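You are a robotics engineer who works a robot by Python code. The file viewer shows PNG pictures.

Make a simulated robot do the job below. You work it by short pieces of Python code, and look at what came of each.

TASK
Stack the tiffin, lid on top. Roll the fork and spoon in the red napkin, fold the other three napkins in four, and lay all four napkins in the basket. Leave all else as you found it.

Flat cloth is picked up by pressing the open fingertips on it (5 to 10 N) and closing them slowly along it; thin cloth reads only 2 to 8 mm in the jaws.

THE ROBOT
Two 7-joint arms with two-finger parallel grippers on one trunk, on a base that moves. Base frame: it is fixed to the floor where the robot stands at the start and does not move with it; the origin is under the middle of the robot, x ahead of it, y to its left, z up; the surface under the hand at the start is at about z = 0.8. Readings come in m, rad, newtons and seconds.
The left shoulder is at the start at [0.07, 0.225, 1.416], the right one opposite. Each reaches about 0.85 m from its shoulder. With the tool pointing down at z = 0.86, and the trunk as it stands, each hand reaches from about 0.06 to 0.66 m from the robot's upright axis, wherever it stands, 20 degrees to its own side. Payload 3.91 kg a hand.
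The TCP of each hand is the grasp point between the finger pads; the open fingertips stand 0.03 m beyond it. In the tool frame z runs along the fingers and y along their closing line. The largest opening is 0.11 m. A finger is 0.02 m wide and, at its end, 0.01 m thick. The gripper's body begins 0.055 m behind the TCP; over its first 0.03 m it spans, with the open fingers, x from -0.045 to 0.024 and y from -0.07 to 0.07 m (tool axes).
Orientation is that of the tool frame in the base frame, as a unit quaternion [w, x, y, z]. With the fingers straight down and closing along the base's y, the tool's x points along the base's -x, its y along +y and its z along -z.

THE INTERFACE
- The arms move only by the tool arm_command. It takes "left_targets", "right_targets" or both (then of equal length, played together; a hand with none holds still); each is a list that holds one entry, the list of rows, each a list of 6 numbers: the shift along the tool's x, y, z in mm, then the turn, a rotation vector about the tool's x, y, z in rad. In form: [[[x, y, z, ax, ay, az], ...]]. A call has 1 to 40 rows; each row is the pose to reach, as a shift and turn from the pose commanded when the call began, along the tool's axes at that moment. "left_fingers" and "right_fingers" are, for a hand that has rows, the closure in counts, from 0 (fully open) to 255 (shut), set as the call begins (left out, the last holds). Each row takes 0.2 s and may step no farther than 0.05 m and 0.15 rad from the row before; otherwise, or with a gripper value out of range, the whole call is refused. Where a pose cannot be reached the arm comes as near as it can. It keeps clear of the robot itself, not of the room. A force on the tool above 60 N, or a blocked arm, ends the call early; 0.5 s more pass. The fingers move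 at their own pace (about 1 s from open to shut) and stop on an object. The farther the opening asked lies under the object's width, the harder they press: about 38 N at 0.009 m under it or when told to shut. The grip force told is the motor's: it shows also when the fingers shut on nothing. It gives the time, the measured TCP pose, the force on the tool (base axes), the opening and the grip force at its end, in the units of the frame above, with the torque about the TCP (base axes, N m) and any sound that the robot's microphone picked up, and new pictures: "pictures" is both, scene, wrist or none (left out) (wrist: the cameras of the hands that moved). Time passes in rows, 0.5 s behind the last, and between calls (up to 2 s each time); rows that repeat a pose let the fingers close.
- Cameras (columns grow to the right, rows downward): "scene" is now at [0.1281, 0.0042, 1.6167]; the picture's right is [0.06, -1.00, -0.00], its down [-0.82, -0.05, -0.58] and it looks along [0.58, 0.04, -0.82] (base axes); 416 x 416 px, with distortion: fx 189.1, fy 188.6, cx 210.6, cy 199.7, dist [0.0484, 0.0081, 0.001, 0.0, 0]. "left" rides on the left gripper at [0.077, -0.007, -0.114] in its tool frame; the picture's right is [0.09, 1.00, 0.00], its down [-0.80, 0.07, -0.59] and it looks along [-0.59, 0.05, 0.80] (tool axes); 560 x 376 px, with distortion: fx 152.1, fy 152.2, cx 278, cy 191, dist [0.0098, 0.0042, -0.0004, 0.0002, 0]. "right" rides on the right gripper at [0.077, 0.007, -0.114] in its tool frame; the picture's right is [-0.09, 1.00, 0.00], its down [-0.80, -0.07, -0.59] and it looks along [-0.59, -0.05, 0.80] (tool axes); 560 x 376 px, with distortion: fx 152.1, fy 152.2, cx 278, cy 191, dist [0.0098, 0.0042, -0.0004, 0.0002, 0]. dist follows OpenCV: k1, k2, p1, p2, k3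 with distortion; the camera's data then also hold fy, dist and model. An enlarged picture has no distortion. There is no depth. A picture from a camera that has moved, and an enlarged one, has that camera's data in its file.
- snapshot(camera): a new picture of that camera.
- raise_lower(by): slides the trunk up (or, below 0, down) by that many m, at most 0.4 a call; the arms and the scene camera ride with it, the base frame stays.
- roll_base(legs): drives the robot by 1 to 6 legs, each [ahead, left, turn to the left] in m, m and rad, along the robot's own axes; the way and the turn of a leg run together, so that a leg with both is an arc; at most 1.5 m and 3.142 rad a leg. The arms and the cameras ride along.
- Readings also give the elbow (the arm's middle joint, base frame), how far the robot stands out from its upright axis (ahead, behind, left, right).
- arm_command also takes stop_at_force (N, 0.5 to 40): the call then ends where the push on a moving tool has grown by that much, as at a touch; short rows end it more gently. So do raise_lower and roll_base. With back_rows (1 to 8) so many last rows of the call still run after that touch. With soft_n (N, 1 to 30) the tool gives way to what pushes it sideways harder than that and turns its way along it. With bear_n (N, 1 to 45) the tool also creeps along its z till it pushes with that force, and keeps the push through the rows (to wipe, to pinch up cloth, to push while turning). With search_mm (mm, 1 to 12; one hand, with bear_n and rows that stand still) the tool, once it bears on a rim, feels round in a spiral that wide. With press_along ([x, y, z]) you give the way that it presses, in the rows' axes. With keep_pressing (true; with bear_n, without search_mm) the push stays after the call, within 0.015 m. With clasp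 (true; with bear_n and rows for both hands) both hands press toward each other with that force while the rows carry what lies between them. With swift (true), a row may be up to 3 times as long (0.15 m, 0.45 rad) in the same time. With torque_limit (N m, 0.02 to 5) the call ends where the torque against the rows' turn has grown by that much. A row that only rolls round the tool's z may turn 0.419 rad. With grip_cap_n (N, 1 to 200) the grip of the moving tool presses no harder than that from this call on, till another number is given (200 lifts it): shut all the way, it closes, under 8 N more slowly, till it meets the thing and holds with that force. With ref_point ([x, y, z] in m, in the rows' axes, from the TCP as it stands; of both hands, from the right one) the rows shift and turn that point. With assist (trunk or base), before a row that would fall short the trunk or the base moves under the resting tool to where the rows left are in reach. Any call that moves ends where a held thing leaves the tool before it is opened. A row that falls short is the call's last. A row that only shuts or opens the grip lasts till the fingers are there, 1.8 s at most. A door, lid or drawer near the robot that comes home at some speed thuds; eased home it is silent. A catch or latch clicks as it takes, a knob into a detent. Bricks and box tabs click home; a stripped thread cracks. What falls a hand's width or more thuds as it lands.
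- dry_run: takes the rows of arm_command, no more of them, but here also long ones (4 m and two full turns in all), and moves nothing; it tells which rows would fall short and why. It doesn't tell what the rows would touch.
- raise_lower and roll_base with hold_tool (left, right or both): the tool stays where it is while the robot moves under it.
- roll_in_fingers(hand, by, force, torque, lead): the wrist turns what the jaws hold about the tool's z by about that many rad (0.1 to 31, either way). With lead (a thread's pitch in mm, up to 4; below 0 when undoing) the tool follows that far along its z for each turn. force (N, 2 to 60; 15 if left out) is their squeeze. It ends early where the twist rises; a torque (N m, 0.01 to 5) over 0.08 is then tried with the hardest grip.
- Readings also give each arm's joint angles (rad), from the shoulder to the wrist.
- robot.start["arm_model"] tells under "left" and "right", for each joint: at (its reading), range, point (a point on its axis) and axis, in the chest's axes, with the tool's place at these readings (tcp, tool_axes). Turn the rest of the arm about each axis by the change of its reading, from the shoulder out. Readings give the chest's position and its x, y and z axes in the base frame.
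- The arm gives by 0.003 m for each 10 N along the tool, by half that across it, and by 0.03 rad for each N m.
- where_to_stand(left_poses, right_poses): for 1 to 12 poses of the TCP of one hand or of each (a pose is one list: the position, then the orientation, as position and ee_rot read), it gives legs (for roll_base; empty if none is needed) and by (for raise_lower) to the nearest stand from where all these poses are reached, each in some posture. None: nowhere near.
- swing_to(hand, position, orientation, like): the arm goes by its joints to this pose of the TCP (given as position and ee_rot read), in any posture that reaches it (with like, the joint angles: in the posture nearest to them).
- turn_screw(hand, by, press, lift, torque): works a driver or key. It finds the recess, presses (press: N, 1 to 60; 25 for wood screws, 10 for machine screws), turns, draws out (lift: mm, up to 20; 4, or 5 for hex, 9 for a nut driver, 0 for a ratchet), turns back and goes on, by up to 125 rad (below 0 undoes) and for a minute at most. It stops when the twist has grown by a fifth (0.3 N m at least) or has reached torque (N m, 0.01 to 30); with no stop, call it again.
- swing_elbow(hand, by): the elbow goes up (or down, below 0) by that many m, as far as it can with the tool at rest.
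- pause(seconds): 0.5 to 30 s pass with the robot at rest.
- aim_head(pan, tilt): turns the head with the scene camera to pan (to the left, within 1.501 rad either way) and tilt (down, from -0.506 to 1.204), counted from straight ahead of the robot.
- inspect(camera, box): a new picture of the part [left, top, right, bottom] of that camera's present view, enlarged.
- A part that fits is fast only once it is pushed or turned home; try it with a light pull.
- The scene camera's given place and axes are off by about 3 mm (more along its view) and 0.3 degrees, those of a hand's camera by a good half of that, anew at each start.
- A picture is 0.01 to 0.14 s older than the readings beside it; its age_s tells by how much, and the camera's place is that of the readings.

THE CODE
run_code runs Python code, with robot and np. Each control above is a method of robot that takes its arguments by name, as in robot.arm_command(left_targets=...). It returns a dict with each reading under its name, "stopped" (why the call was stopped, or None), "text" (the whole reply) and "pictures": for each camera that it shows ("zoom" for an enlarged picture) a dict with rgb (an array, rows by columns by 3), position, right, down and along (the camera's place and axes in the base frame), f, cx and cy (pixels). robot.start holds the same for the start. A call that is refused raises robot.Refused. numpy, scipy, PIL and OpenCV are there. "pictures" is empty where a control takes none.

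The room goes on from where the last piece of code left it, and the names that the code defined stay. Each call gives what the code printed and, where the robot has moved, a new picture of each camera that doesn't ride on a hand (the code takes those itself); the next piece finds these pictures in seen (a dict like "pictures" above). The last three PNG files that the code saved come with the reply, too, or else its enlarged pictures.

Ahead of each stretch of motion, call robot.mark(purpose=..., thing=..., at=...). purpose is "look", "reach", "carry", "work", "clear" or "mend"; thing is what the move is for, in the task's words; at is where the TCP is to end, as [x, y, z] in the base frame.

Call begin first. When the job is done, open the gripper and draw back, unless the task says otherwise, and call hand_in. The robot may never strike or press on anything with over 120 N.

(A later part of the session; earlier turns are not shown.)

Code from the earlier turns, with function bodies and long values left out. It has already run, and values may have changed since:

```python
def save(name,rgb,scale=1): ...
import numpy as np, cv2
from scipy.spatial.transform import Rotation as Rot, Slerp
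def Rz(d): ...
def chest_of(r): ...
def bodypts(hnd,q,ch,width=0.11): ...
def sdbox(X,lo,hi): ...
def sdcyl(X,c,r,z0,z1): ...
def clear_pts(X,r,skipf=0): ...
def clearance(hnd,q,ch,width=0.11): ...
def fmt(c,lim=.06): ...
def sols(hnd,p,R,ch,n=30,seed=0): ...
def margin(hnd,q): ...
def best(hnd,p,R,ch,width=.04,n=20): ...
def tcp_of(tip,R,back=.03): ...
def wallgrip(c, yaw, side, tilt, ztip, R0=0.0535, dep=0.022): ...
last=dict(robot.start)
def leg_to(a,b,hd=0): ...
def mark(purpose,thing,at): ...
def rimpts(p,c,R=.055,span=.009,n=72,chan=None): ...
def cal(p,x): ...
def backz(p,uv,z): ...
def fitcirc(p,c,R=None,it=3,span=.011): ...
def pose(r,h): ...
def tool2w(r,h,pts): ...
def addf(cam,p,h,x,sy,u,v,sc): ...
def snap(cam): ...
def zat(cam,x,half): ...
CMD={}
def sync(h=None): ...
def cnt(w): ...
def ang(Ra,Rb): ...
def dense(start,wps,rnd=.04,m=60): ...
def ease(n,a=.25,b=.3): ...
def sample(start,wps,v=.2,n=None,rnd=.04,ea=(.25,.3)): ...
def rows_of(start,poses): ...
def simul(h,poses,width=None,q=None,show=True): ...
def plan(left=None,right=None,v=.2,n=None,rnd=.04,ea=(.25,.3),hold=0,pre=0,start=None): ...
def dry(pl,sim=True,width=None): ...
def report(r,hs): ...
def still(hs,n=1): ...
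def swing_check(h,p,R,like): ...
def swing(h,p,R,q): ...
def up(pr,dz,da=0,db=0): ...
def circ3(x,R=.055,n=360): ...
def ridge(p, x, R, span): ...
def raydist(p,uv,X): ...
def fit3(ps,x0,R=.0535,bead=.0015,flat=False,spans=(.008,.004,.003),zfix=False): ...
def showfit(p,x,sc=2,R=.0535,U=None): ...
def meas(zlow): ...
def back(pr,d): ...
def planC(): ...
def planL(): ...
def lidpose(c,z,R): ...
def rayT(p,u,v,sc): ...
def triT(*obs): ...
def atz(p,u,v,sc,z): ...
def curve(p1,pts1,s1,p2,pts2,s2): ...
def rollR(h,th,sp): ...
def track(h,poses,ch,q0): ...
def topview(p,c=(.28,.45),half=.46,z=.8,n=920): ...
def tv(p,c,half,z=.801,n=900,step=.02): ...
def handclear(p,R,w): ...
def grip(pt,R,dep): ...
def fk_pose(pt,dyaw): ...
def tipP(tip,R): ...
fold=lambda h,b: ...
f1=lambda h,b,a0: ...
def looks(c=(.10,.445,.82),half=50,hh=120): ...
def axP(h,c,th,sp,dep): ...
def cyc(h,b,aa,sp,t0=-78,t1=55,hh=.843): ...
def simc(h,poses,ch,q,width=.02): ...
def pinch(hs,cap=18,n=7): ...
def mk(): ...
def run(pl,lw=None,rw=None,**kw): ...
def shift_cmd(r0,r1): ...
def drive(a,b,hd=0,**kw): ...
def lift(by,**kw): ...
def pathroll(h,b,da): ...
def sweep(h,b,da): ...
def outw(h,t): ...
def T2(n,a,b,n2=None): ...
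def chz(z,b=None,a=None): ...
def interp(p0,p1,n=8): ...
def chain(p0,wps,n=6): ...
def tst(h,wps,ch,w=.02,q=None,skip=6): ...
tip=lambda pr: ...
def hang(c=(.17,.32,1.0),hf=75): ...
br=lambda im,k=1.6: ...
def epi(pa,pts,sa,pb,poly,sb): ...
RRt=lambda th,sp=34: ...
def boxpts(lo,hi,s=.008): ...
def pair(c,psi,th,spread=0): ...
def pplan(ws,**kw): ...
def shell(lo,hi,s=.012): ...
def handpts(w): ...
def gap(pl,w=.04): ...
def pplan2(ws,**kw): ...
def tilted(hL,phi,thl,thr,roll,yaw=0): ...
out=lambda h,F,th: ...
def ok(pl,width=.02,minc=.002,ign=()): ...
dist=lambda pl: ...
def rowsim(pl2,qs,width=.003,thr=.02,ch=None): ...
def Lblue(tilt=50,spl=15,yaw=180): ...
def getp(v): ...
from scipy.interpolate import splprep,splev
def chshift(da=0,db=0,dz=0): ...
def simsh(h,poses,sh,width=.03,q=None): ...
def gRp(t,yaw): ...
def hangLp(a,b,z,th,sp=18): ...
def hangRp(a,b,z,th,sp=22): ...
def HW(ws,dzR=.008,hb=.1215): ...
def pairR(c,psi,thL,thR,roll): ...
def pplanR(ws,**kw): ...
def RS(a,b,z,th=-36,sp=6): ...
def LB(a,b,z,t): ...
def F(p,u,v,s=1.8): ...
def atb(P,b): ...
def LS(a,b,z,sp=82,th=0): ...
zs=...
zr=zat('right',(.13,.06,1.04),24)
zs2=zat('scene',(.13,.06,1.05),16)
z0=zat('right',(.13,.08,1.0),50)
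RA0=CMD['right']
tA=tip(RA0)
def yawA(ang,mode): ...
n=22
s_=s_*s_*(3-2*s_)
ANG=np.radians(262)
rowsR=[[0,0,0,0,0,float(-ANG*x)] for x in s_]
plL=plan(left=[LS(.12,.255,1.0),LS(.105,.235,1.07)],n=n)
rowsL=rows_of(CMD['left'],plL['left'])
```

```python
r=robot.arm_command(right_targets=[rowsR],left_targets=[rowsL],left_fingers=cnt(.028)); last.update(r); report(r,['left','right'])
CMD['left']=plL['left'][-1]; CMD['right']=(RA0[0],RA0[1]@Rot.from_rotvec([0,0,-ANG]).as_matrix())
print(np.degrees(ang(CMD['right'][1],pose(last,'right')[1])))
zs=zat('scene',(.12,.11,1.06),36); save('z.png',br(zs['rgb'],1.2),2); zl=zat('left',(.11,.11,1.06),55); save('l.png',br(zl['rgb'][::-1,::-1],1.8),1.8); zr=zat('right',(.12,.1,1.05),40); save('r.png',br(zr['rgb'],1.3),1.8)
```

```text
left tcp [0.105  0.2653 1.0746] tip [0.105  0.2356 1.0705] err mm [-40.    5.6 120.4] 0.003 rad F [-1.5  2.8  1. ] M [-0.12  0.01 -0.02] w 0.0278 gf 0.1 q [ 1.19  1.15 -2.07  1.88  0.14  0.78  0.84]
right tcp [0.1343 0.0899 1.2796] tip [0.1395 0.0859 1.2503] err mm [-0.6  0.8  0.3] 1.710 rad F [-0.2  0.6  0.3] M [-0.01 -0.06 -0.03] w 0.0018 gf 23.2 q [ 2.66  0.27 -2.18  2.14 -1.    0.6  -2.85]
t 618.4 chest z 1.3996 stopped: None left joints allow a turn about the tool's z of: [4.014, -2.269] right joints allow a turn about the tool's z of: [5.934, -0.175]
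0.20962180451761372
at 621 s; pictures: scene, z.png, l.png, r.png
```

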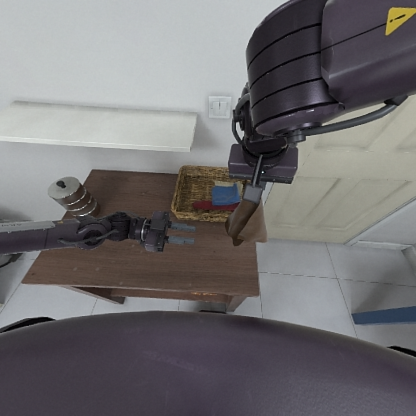

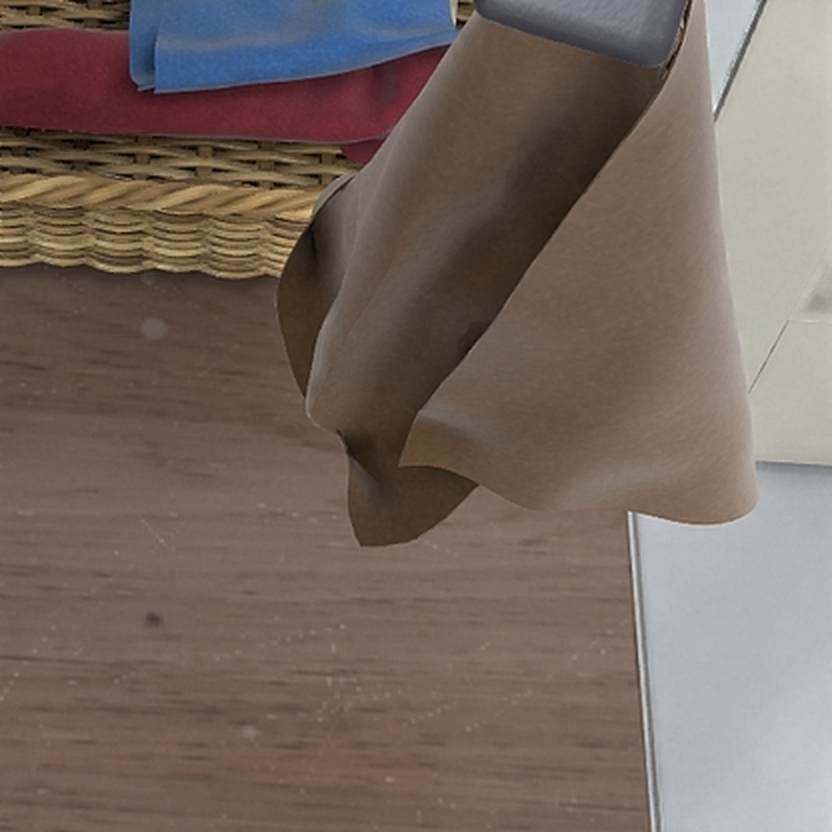

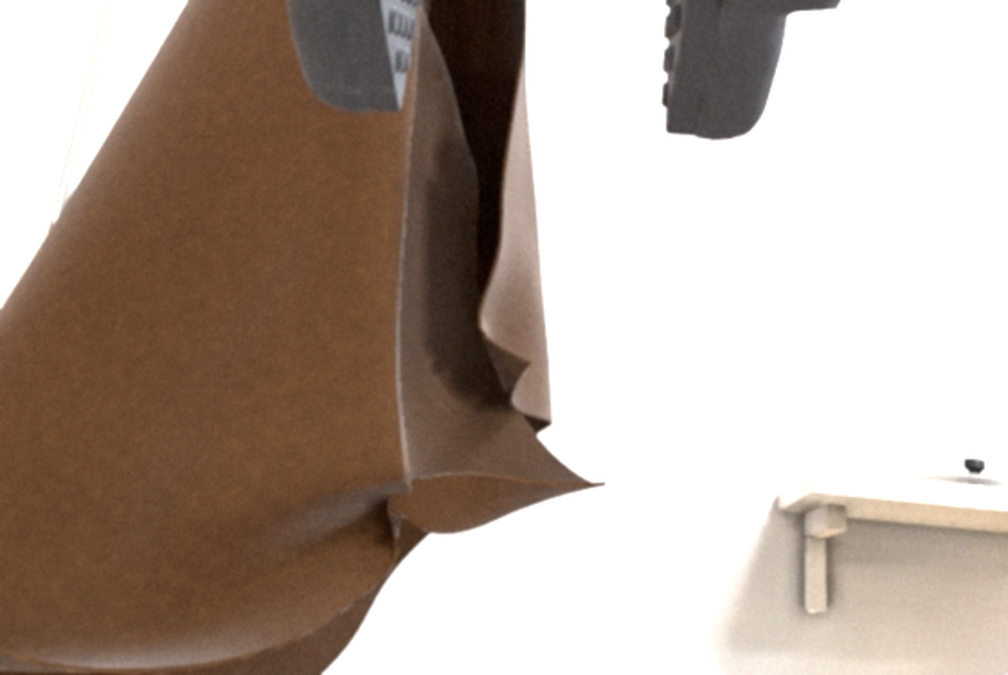

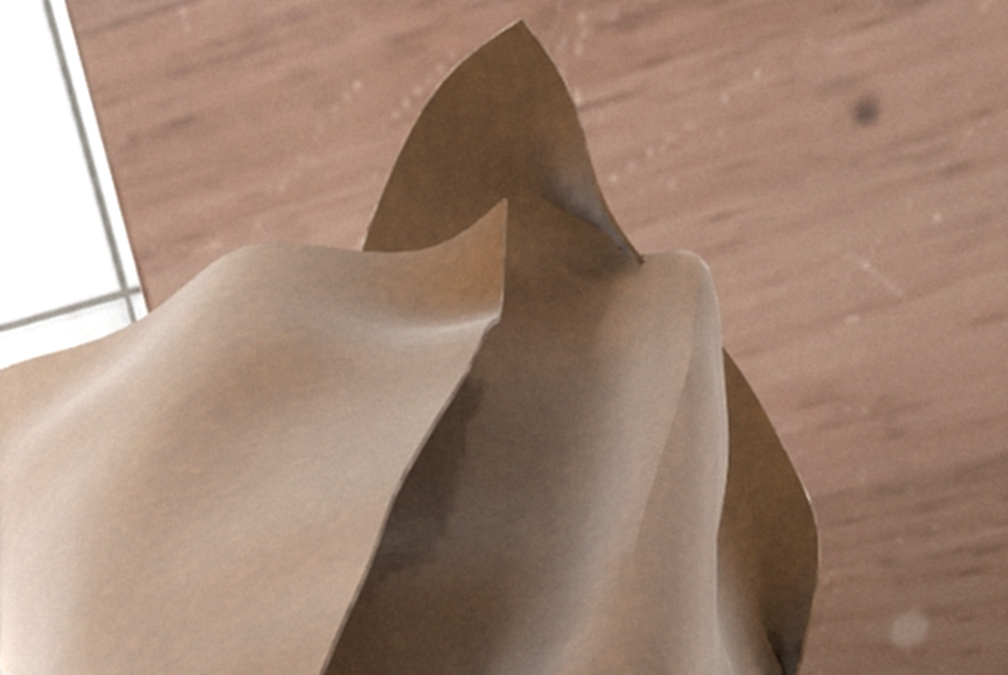

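```python
print('B',triT((zs,399,466,2),F(zl,530,362),(zr,505,200,1.8)))
print('kink',triT((zs,416,416,2),F(zl,480,322),(zr,499,318,1.8)))
def curvematch(P1,pts1,P2,pts2,flip1=False,flip2=False):
    tck,_=splprep(np.array(pts2,float).T,s=0,k=min(3,len(pts2)-1)); Bd=np.array(splev(np.linspace(0,1,120),tck)).T
    for u,v in pts1:
        a_=F(P1[0],u,v,P1[1]) if flip1 else (P1[0],u,v,P1[1])
        res=[triT(a_,F(P2[0],*b_,P2[1]) if flip2 else (P2[0],*b_,P2[1])) for b_ in Bd]; i=int(np.argmin([r_[1][0] for r_ in res])); print('  ',(u,v),res[i])
print('AB hem'); curvematch((zs,2),[(440,385),(470,350),(510,292),(560,225)],(zl,1.8),[(480,322),(490,285),(502,230),(508,160),(520,70)],flip2=True)
print('BD hem'); curvematch((zs,2),[(440,468),(478,487),(520,509),(580,511)],(zl,1.8),[(530,362),(515,385),(511,402),(528,417),(550,422)],flip2=True)
print('C',triT((zs,360,546,2),F(zl,604,483),(zr,521,20,1.8)))
print('ridge',triT((zs,310,415,2),F(zl,408,480),(zr,700,262,1.8)))
print('behind'); curvematch((zs,2),[(330,310),(370,230),(410,140)],(zl,1.8),[(408,480),(398,380),(400,250),(412,100)],flip2=True)
```

```text
B (array([0.1059, 0.1086, 1.0565]), [0.0053, 0.0003, 0.0053])
kink (array([0.117 , 0.1053, 1.0637]), [0.0049, 0.0007, 0.0046])
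AB hem
   (440, 385) (array([0.1141, 0.1071, 1.0944]), [0.0, 0.0])
   (470, 350) (array([0.1142, 0.1023, 1.114 ]), [0.0, 0.0])
   (510, 292) (array([0.1196, 0.0926, 1.1224]), [0.0058, 0.0058])
   (560, 225) (array([0.1261, 0.0805, 1.1312]), [0.0127, 0.0127])
BD hem
   (440, 468) (array([0.1089, 0.1022, 1.0542]), [0.0008, 0.0008])
   (478, 487) (array([0.1075, 0.0916, 1.0489]), [0.0, 0.0])
   (520, 509) (array([0.102 , 0.0808, 1.0491]), [0.0, 0.0])
   (580, 511) (array([0.1019, 0.0655, 1.0508]), [0.0002, 0.0002])
C (array([0.0909, 0.1151, 1.0363]), [0.0073, 0.0005, 0.0072])
ridge (array([0.1259, 0.1321, 1.0335]), [0.0068, 0.0024, 0.0047])
behind
   (330, 310) (array([0.1317, 0.1348, 1.0971]), [0.0001, 0.0001])
   (370, 230) (array([0.141 , 0.1235, 1.1056]), [0.0089, 0.0089])
   (410, 140) (array([0.151 , 0.112 , 1.1155]), [0.0188, 0.0188])
at 621 s; pictures: none, as the robot has not moved
```

```python
zs=zat('scene',(.11,.11,1.06),20); save('z.png',br(zs['rgb'],1.3),2); zl=zat('left',(.11,.11,1.07),36); save('l.png',br(zl['rgb'][::-1,::-1],1.8),1.8); zr=zat('right',(.11,.1,1.06),30); save('r.png',br(zr['rgb'],1.3),1.8)
```

```text
at 621 s; pictures: z.png, l.png, r.png
```

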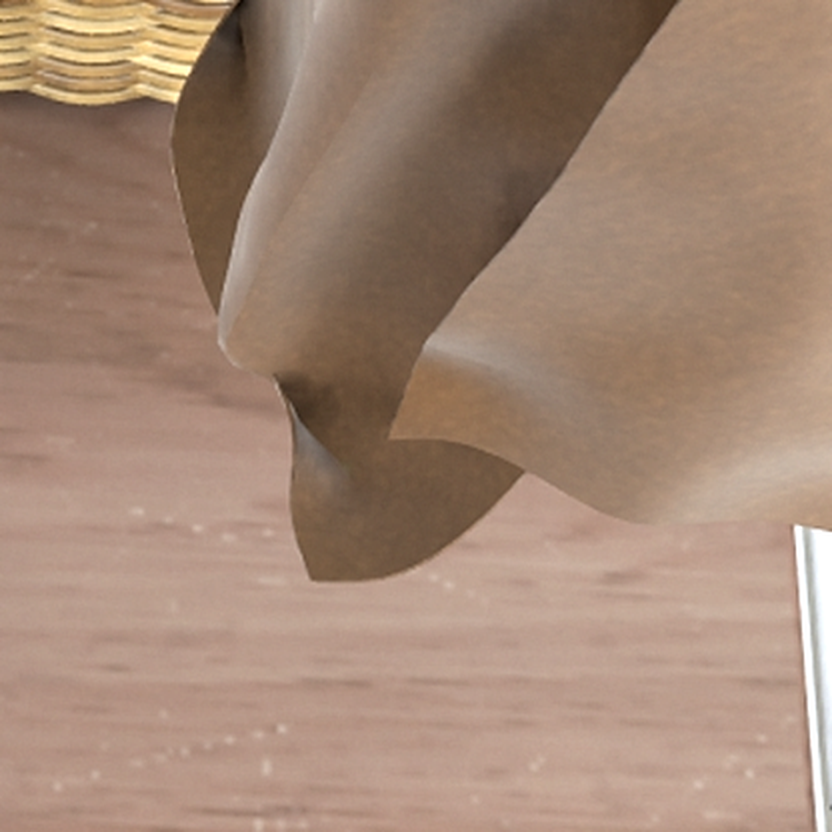

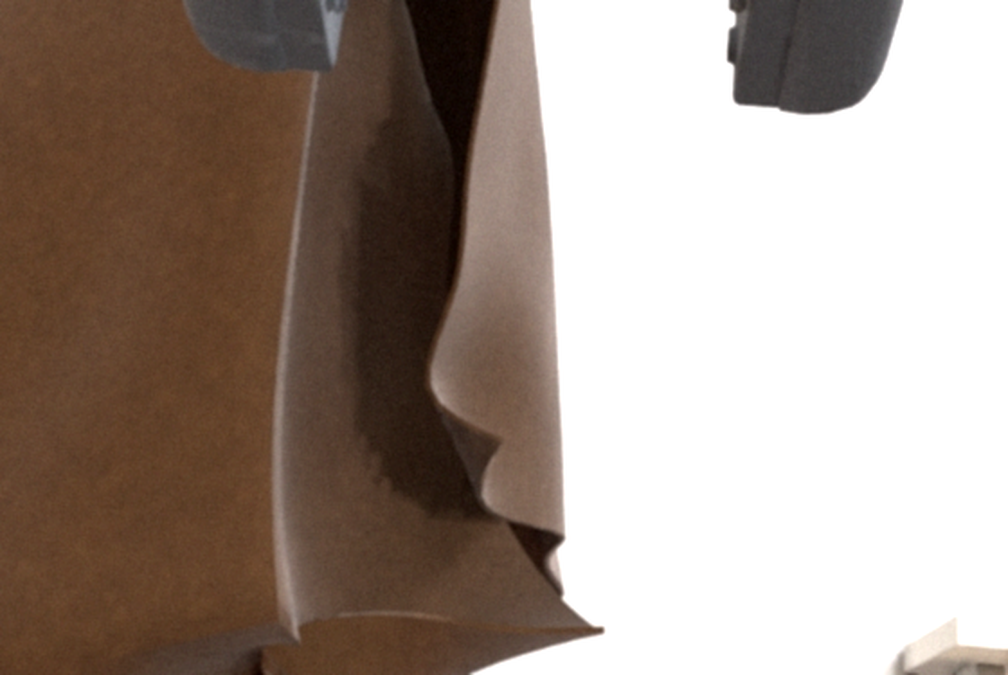

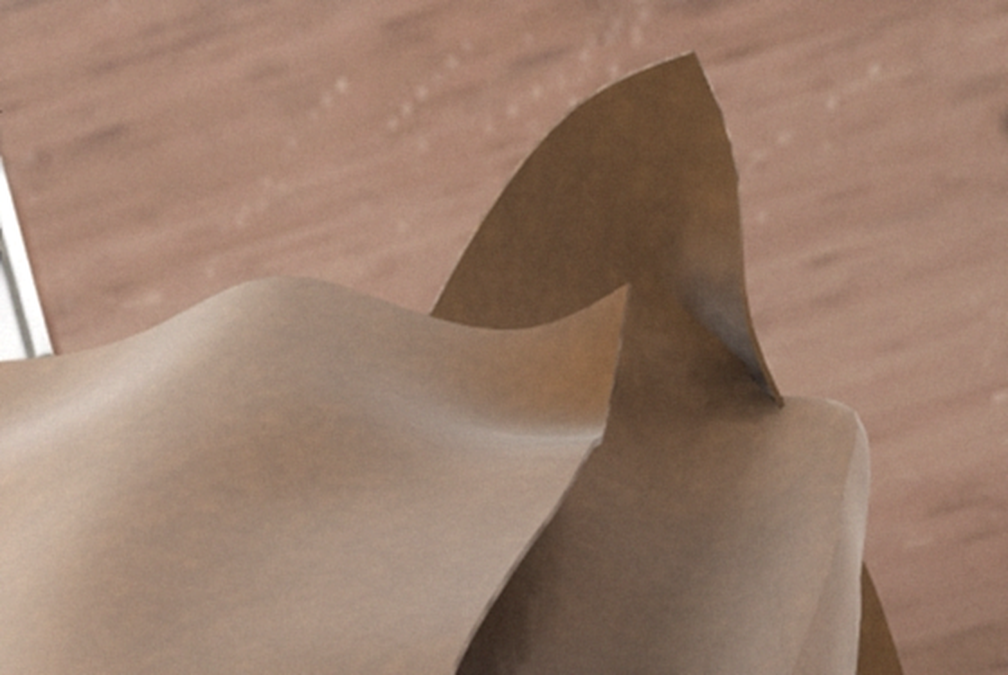

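```python
print('B',triT((zs,389,438,2),F(zl,501,442),(zr,629,284,1.8)))
print('kink',triT((zs,427,341,2),F(zl,428,378),(zr,603,437,1.8)))
print('C',triT((zs,311,580,2),F(zl,604,630),(zr,694,52,1.8)))
print('knot',triT((zs,276,376,2),F(zl,299,622),(zr,783,405,1.8)))
print('AB hem'); curvematch((zs,2),[(470,285),(510,240),(560,175),(620,80)],(zl,1.8),[(428,378),(436,335),(452,290),(463,220),(472,130),(490,20)],flip2=True)
print('BD hem'); curvematch((zs,2),[(450,442),(525,470),(620,518)],(zl,1.8),[(501,442),(487,470),(481,497),(500,516),(563,536)],flip2=True)
print('ridge'); curvematch((zs,2),[(220,335),(235,230),(280,120)],(zl,1.8),[(290,610),(275,480),(282,330),(300,190),(316,75)],flip2=True)
```

```text
B (array([0.1094, 0.1124, 1.0561]), [0.0001, 0.0001, 0.0])
kink (array([0.1204, 0.1078, 1.0642]), [0.0009, 0.0006, 0.0003])
C (array([0.0954, 0.1215, 1.0352]), [0.0003, 0.0002, 0.0003])
knot (array([0.1296, 0.1269, 1.0323]), [0.0005, 0.0002, 0.0002])
AB hem
   (470, 285) (array([0.1178, 0.1047, 1.0903]), [0.0, 0.0])
   (510, 240) (array([0.1179, 0.101 , 1.1047]), [0.0, 0.0])
   (560, 175) (array([0.1192, 0.0957, 1.1179]), [0.0019, 0.0019])
   (620, 80) (array([0.1247, 0.0872, 1.1238]), [0.0075, 0.0075])
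BD hem
   (450, 442) (array([0.1117, 0.1028, 1.0507]), [0.0, 0.0])
   (525, 470) (array([0.1085, 0.0917, 1.0497]), [0.0, 0.0])
   (620, 518) (array([0.1017, 0.0781, 1.0501]), [0.0, 0.0])
ridge
   (220, 335) (array([0.132 , 0.1361, 1.0396]), [0.0, 0.0])
   (235, 230) (array([0.1353, 0.1361, 1.0683]), [0.0, 0.0])
   (280, 120) (array([0.1375, 0.1315, 1.0959]), [0.0015, 0.0015])
at 621 s; pictures: none, as the robot has not moved
```

```python
mark('mend','brown napkin',(.111,.122,1.067))
gB=LS(.111,.092,1.062,82,18)
pl=plan(left=[LS(.109,.16,1.068,82,12),LS(.111,.120,1.065,82,18)],v=.07)
if ok(pl,.024,.012):
    run(pl,lw=.024)
    zs=zat('scene',(.11,.11,1.06),20); save('z.png',br(zs['rgb'],1.3),2); zl=zat('left',(.115,.108,1.062),60); save('l.png',br(zl['rgb'][::-1,::-1],1.8),1.8); zr=zat('right',(.11,.11,1.06),30); save('r.png',br(zr['rgb'],1.3),1.8)
```

```text
sim left 11 rows err 0.0002 margin 0.51 {} q [ 1.09  0.84 -1.94  1.81  0.14  0.57  1.21]
 dry: every row is in reach
left tcp [0.1118 0.1491 1.0694] tip [0.1106 0.1194 1.0654] err mm [-0.4 -0.6  0.4] 0.004 rad F [-1.   2.5  0. ] M [-0.33 -0.    0.05] w 0.0238 gf 0.0 q [ 1.11  0.85 -1.97  1.83  0.16  0.56  1.21]
t 623.9 chest z 1.3993 stopped: None left joints allow a turn about the tool's z of: [4.538, -2.443]
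at 624 s; pictures: scene, z.png, l.png, r.png
```

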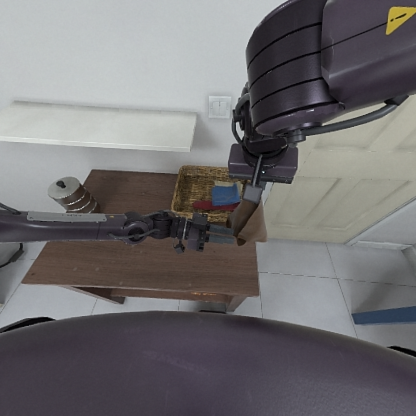

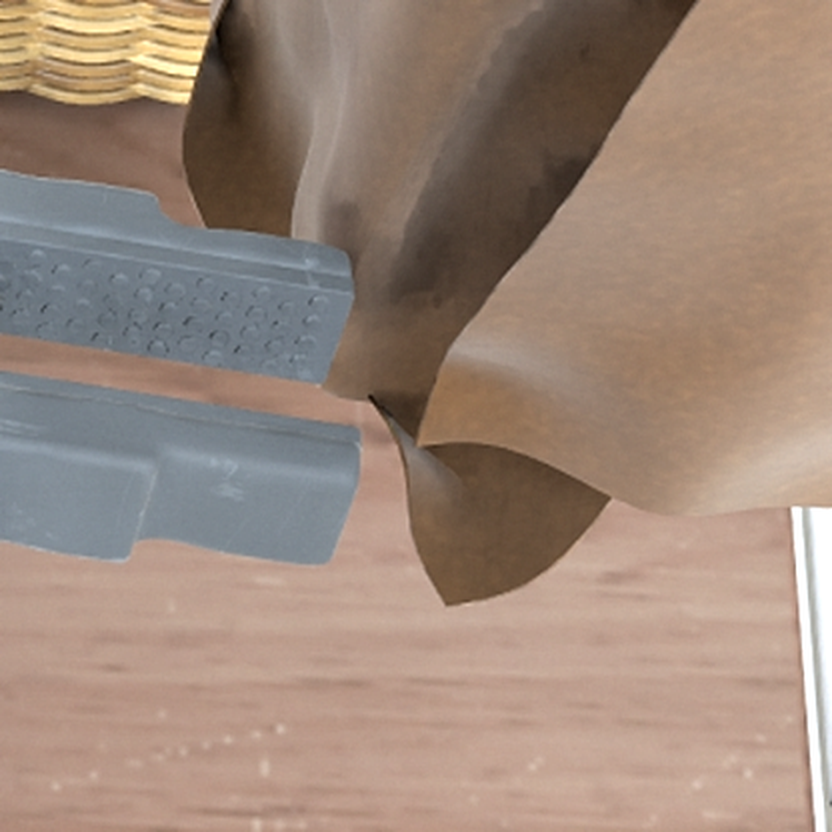

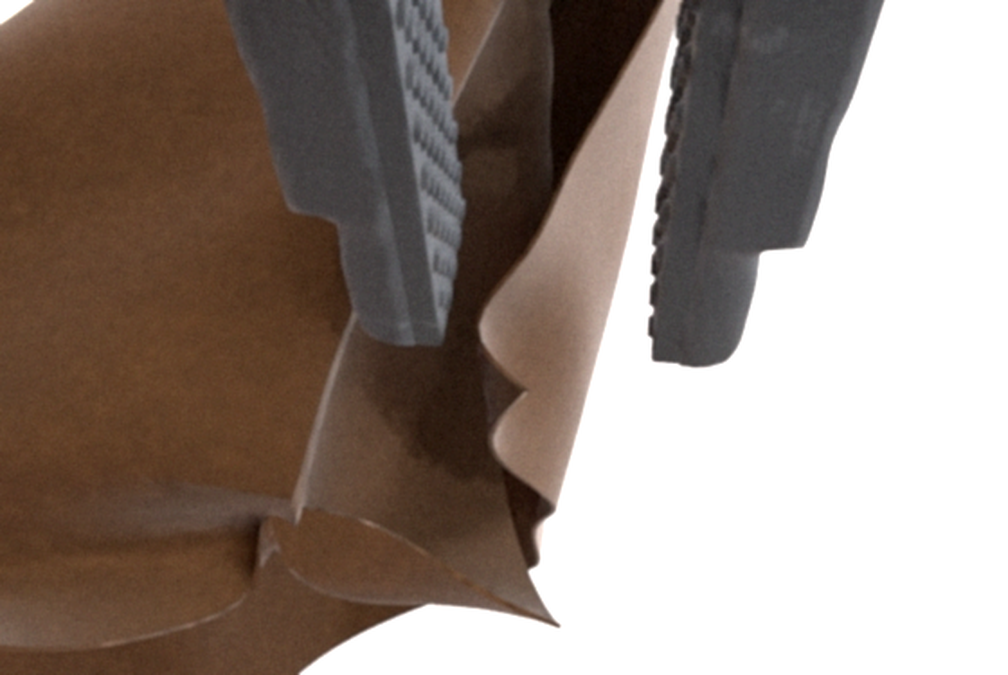

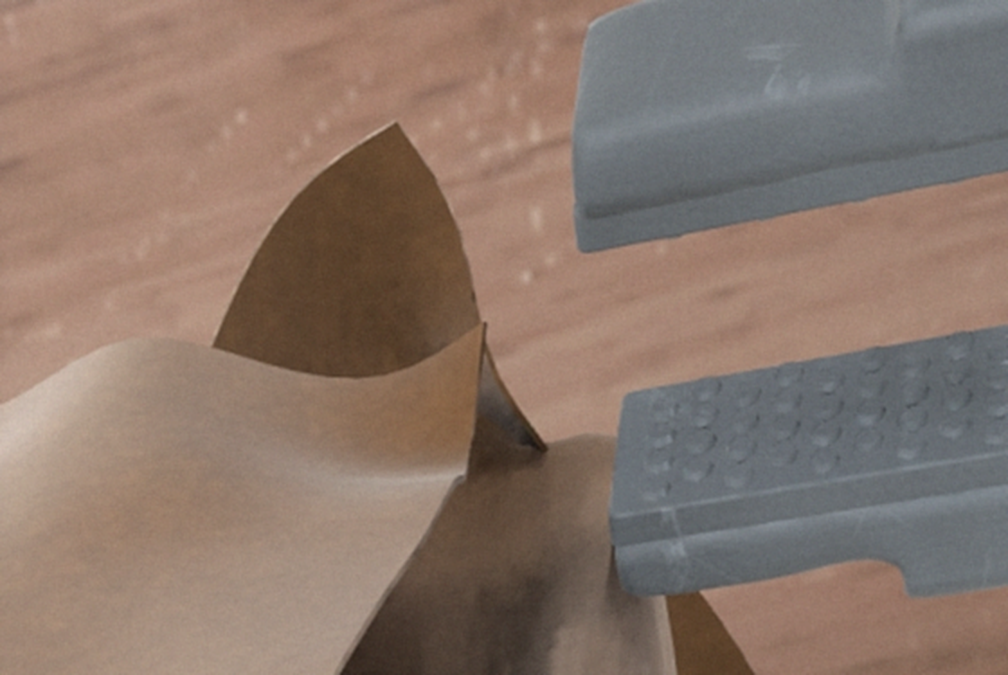

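```python
pl=plan(left=[LS(.1105,.088,1.062,82,18)],v=.04)
if ok(pl,.024,.012):
    run(pl)
    zs=zat('scene',(.11,.10,1.06),20); save('z.png',br(zs['rgb'],1.3),2); zl=zat('left',(.115,.09,1.062),60); save('l.png',br(zl['rgb'][::-1,::-1],1.8),1.8); zr=zat('right',(.11,.09,1.06),30); save('r.png',br(zr['rgb'],1.3),1.8)
```

```text
sim left 6 rows err 0.0001 margin 0.60 {} q [ 1.09  0.75 -1.95  1.78  0.17  0.51  1.23]
 dry: every row is in reach
left tcp [0.112  0.1174 1.0666] tip [0.1106 0.0877 1.0626] err mm [ 0.2 -0.3  0.6] 0.006 rad F [-1.9  3.   2.3] M [-0.08  0.01  0.23] w 0.0238 gf 0.0 q [ 1.08  0.76 -1.94  1.8   0.16  0.51  1.21]
t 625.8 chest z 1.3994 stopped: None left joints allow a turn about the tool's z of: [4.538, -2.443]
at 627 s; pictures: scene, z.png, l.png, r.png
```

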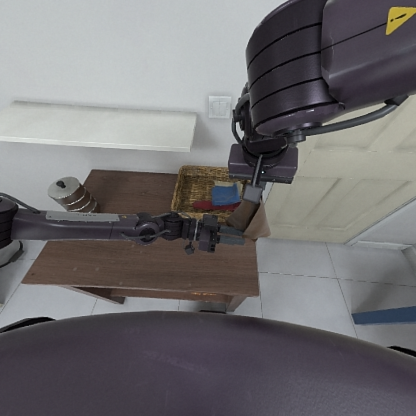

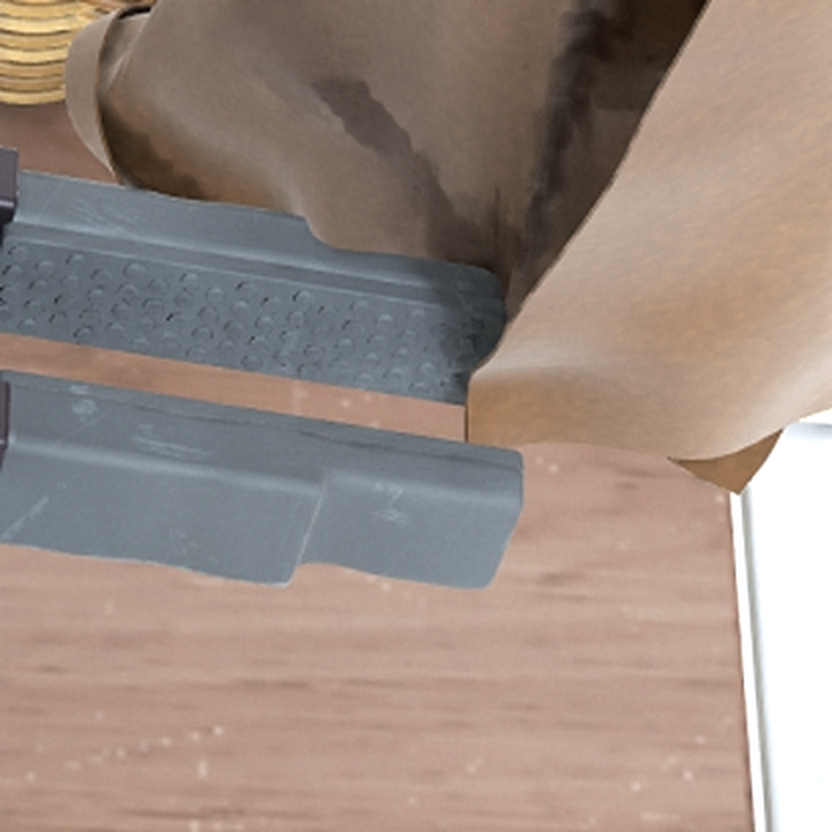

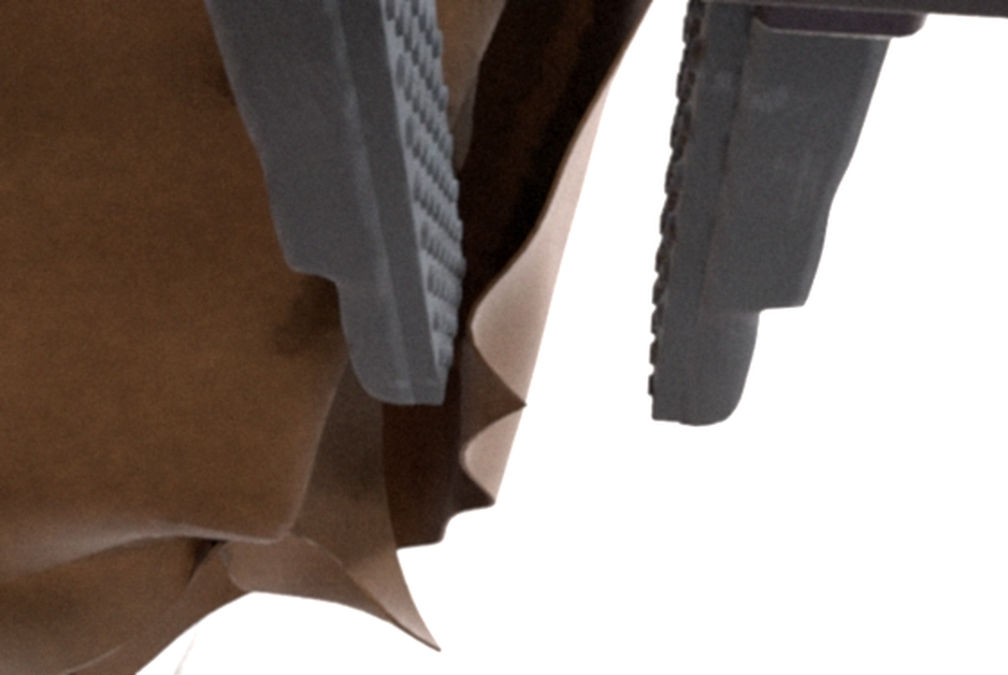

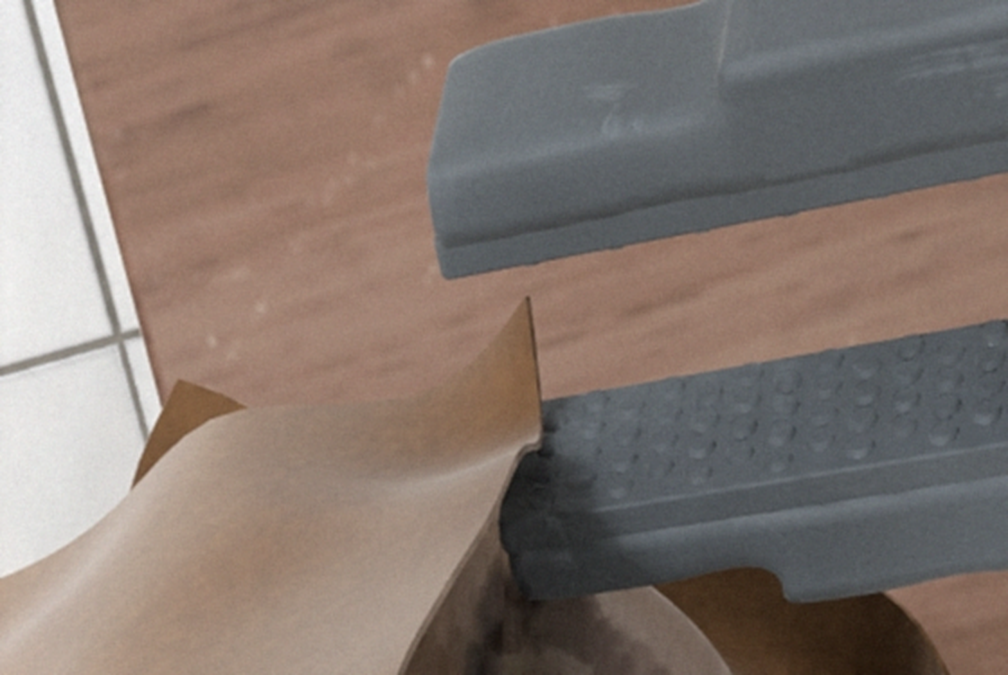

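```python
pl=plan(left=[LS(.1125,.061,1.063,82,18)],v=.04)
if ok(pl,.024,.012):
    run(pl)
    zs=zat('scene',(.11,.07,1.06),20); save('z.png',br(zs['rgb'],1.3),2); zl=zat('left',(.115,.065,1.062),60); save('l.png',br(zl['rgb'][::-1,::-1],1.8),1.8); zr=zat('right',(.11,.065,1.06),30); save('r.png',br(zr['rgb'],1.3),1.8)
```

```text
sim left 5 rows err 0.0001 margin 0.63 {} q [ 1.07  0.68 -1.92  1.75  0.16  0.47  1.24]
 dry: every row is in reach
left tcp [0.1135 0.0902 1.0674] tip [0.1121 0.0605 1.0634] err mm [-0.3 -0.5  0.4] 0.006 rad F [-0.2  1.9  1.6] M [ 0.06  0.06 -0.05] w 0.0238 gf 0.0 q [ 1.06  0.69 -1.92  1.77  0.15  0.46  1.22]
t 628.5 chest z 1.3994 stopped: None left joints allow a turn about the tool's z of: [4.538, -2.618]
at 631 s; pictures: scene, z.png, l.png, r.png
```

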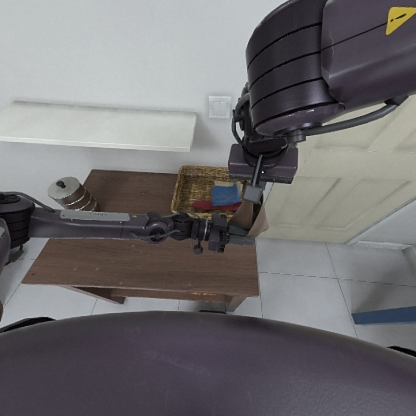

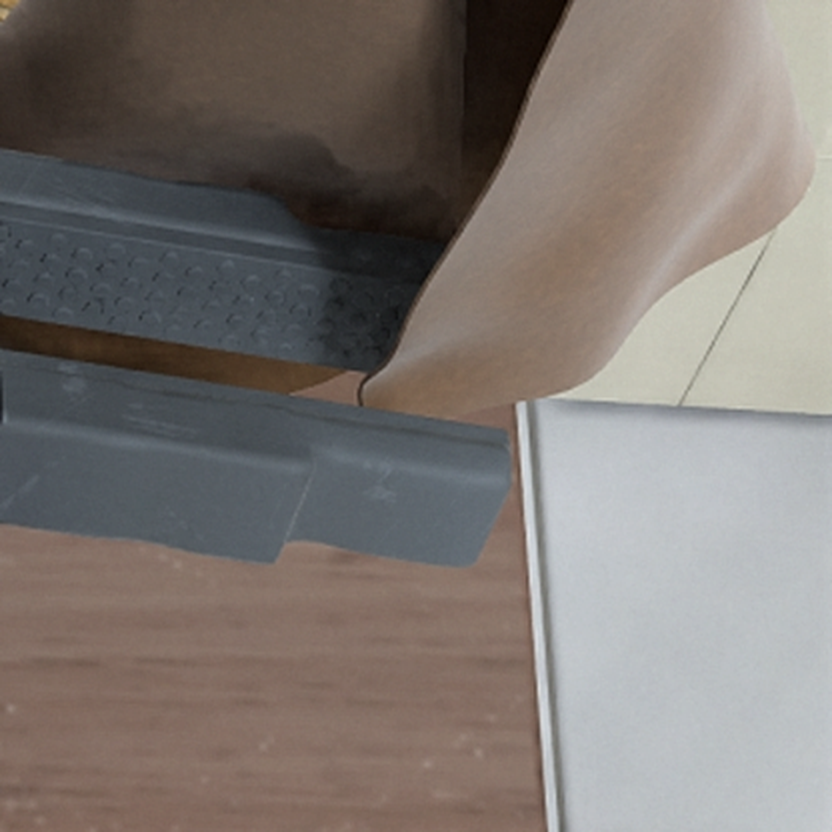

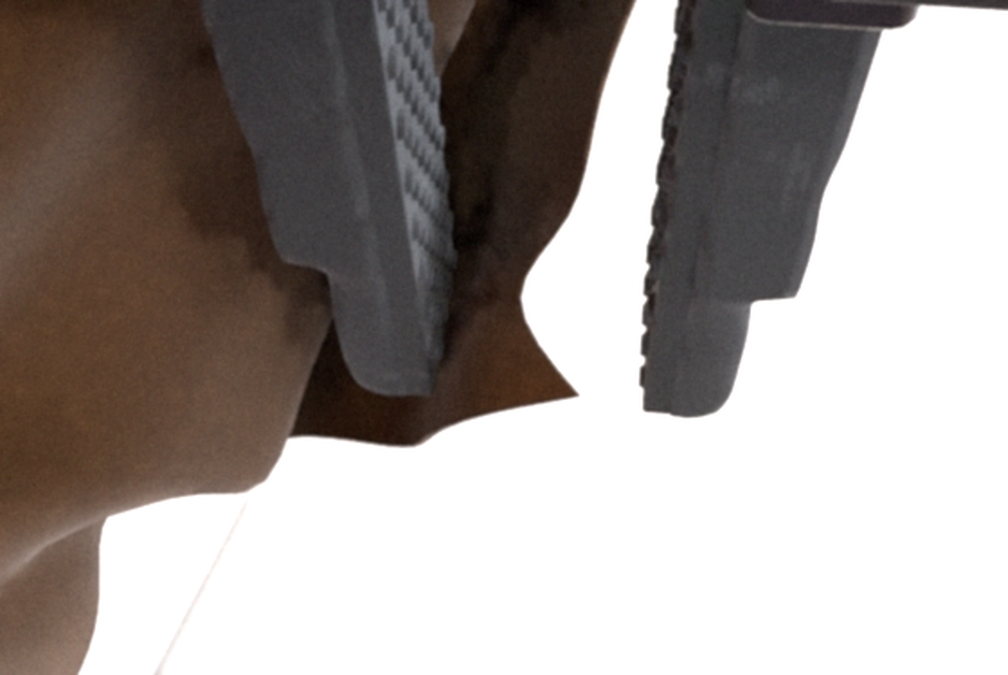

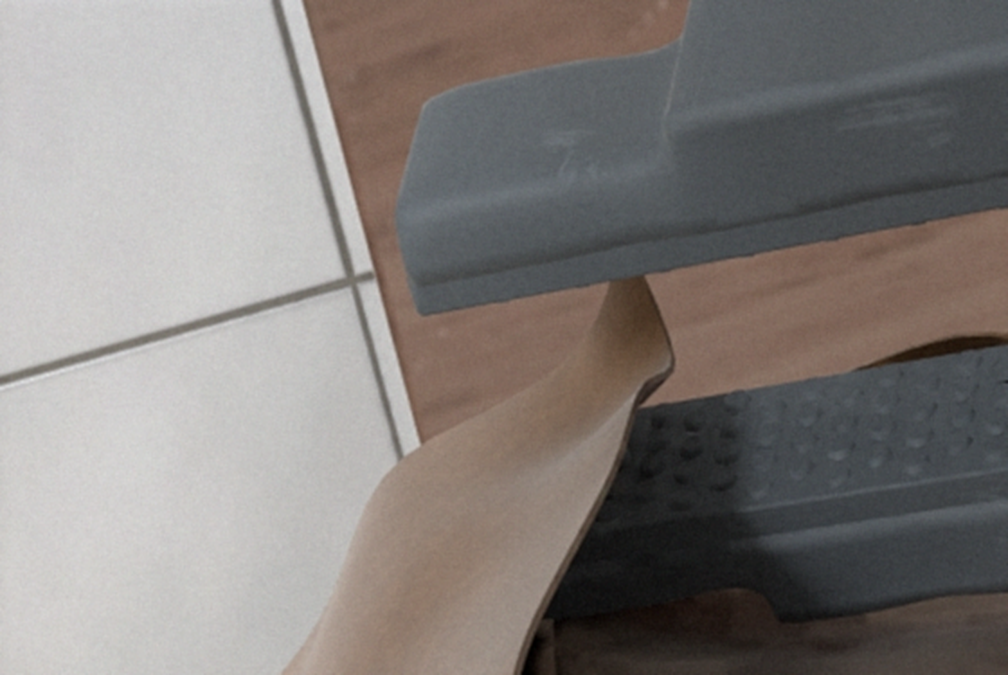

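```python
run(still(['left'],6),lw=0,grip_cap_n=24)
n=24; s_=np.linspace(0,1,n+1)[1:]; s_=s_*s_*(3-2*s_)
rowsR=[[0,0,0,0,0,float(ANG*x)] for x in s_]
plL=plan(left=[LS(.105,.13,1.08,75,10),LS(.125,.235,1.15,50,-5)],n=n)
rowsL=rows_of(CMD['left'],plL['left'])
t=robot.dry_run(right_targets=[rowsR],left_targets=[rowsL])['text']; print(t[:200]); simul('left',plL['left'],.003,None,True)
seqR=[(CMD['right'][0],CMD['right'][1]@Rot.from_rotvec([0,0,ANG*x]).as_matrix()) for x in s_]
g=gap({'left':plL['left'],'right':seqR},.003).min(); print(g,[round(float(np.linalg.norm(tip(p)-tA)),3) for p in plL['left']][::3])
if 'every' in t and g>.02 and last['left_grip_width']>.001:
    r=robot.arm_command(right_targets=[rowsR],left_targets=[rowsL]); last.update(r)
    CMD['left']=plL['left'][-1]; CMD['right']=seqR[-1]; report(r,['left','right'])
    zs=zat('scene',(.13,.16,1.08),60); save('z.png',br(zs['rgb'],1.2),2); save('l.png',br(snap('left')['rgb'],1.3),2); save('r.png',br(snap('right')['rgb'],1.3),2)
```

```text
left tcp [0.114  0.0908 1.0678] tip [0.1127 0.0611 1.0639] err mm [0.2 0.1 0.8] 0.003 rad F [-0.2  1.7  1.8] M [-0.07 -0.11 -0.08] w 0.0018 gf 24.1 q [ 1.06  0.69 -1.91  1.77  0.15  0.46  1.23]
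t 633.4 chest z 1.3994 stopped: None left joints allow a turn about the tool's z of: [4.538, -2.618]
every row is in reach
 sim left 24 rows err 0.0002 margin 0.28 {} q [ 1.74  1.24 -1.98  2.24 -0.56  0.31  1.02]
0.133 [0.189, 0.183, 0.178, 0.173, 0.169, 0.169, 0.174, 0.179]
left tcp [0.1231 0.2583 1.1698] tip [0.1247 0.2353 1.1506] err mm [-0.2  0.3  0.6] 0.004 rad F [-0.4  0.1 -1.2] M [-0.39 -0.16 -0.1 ] w 0.0018 gf 23.9 q [ 1.76  1.25 -1.99  2.25 -0.56  0.31  1.03]
right tcp [0.1342 0.0893 1.2801] tip [0.1393 0.0852 1.2508] err mm [-0.7  0.1  0.8] 0.003 rad F [-0.2 -0.3  0. ] M [0.08 0.02 0.08] w 0.0018 gf 22.6 q [ 2.47  0.36 -1.99  2.11 -1.25  0.52  1.66]
t 638.7 chest z 1.3996 stopped: None left joints allow a turn about the tool's z of: [4.014, -1.92] right joints allow a turn about the tool's z of: [1.396, -4.887]
at 640 s; pictures: scene, z.png, l.png, r.png
```

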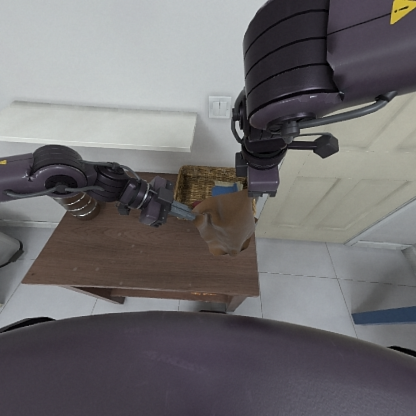

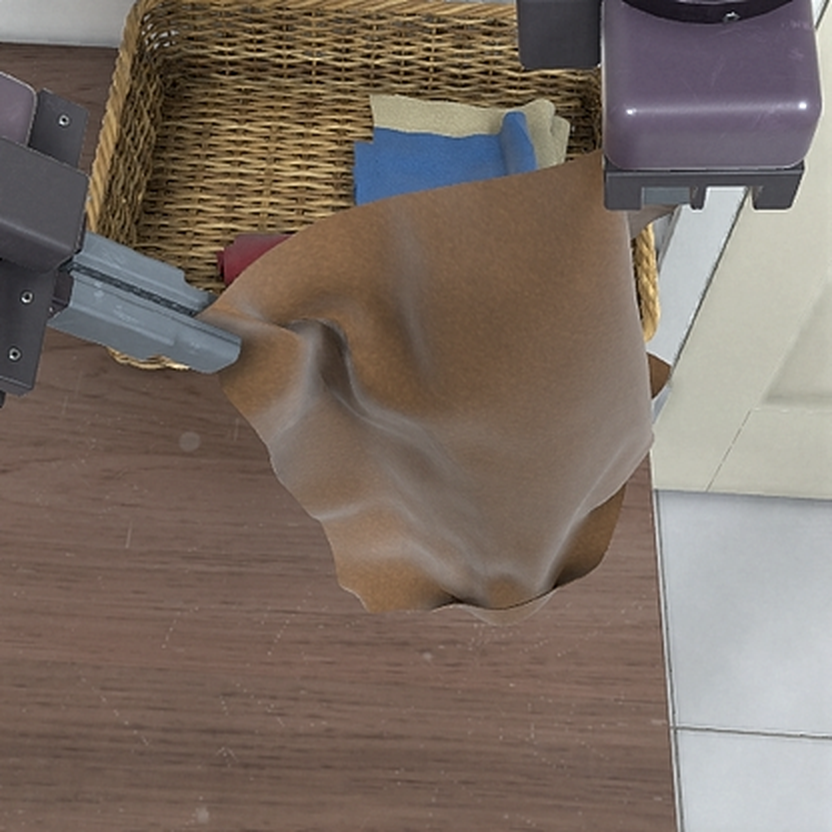

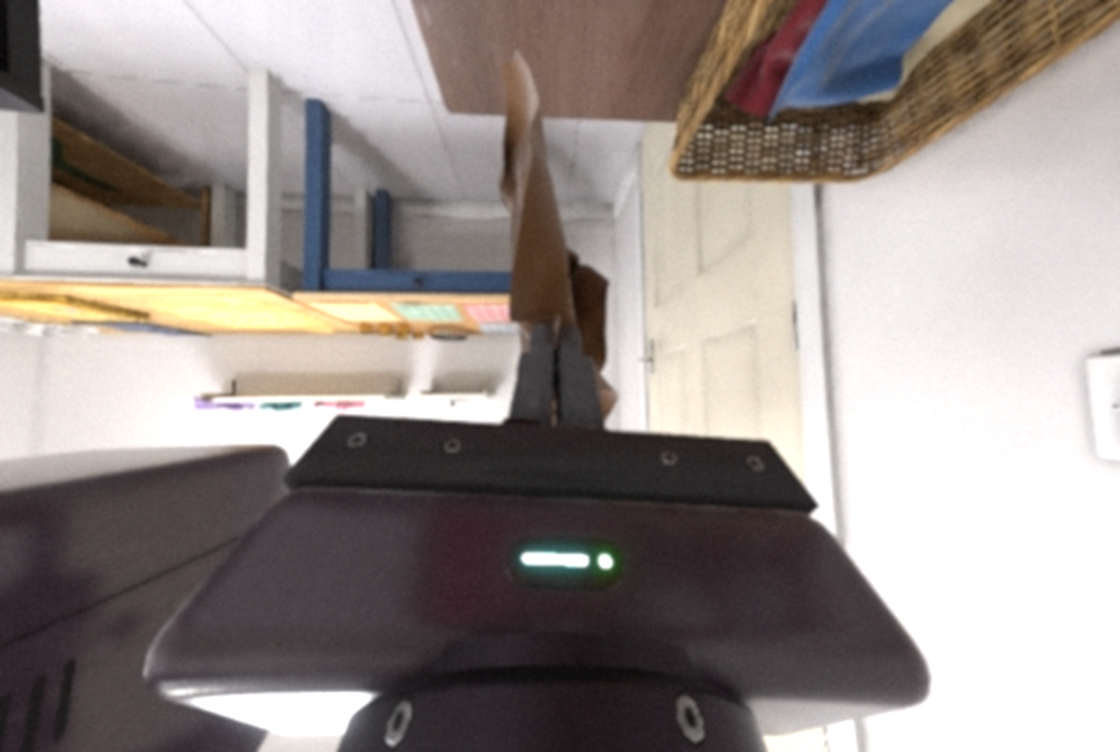

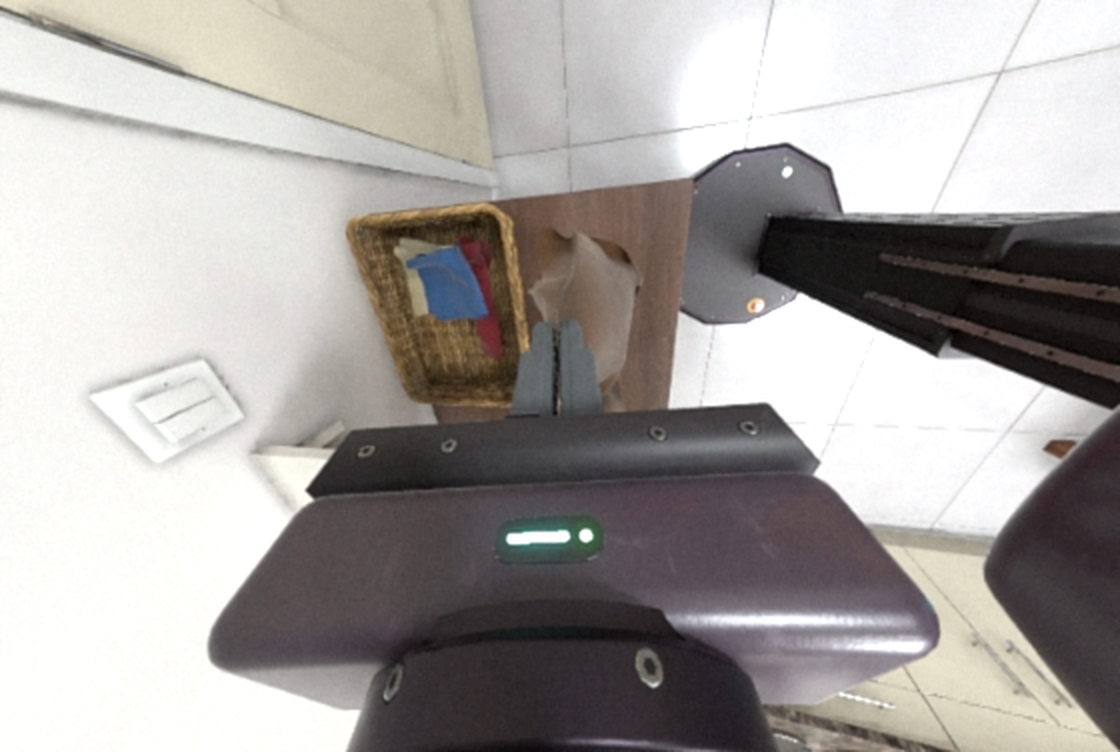

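```python
def HL(a,b,z,th,sp=12): return tipP((a,b,z),rollR('left',th,sp))
def HR(a,b,z,th,sp=8): return tipP((a,b,z),rollR('right',th,sp))
bc=.178
pl=plan(left=[HL(.12,bc+.105,1.21,-6,15)],right=[HR(.12,bc-.105,1.21,-6,12)],v=.08)
if ok(pl,.003,.012):
    run(pl)
    zs=zat('scene',(.12,.178,1.08),60); save('z.png',br(zs['rgb'],1.2),2); l=snap('left'); rr=snap('right'); save('l.png',br(l['rgb'],1.3),2); save('r.png',br(rr['rgb'],1.3),2)
```

```text
sim left 17 rows err 0.0002 margin 0.21 {} q [ 2.14  0.92 -1.84  2.29 -1.2   0.33  1.42]
 sim right 17 rows err 0.0001 margin 0.22 {} q [ 2.36  0.77 -2.07  2.29 -1.03  0.38  1.53]
 dry: every row is in reach
 gap 0.148
left tcp [0.1165 0.2905 1.2386] tip [0.1195 0.2827 1.2098] err mm [-0.5 -0.2 -0.2] 0.002 rad F [-0.4 -0.4 -0.4] M [-0.   -0.02 -0.09] w 0.0018 gf 24.0 q [ 2.15  0.94 -1.83  2.31 -1.2   0.33  1.43]
right tcp [0.1167 0.0672 1.24  ] tip [0.1198 0.0733 1.2108] err mm [-0.3  0.4  0.8] 0.005 rad F [ 1.4 -1.7 -1.1] M [0.46 0.2  0.17] w 0.0018 gf 23.2 q [ 2.38  0.77 -2.06  2.3  -1.04  0.38  1.55]
t 644.0 chest z 1.3987 stopped: None left joints allow a turn about the tool's z of: [4.538, -1.571] right joints allow a turn about the tool's z of: [1.396, -4.538]
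at 644 s; pictures: scene, z.png, l.png, r.png
```

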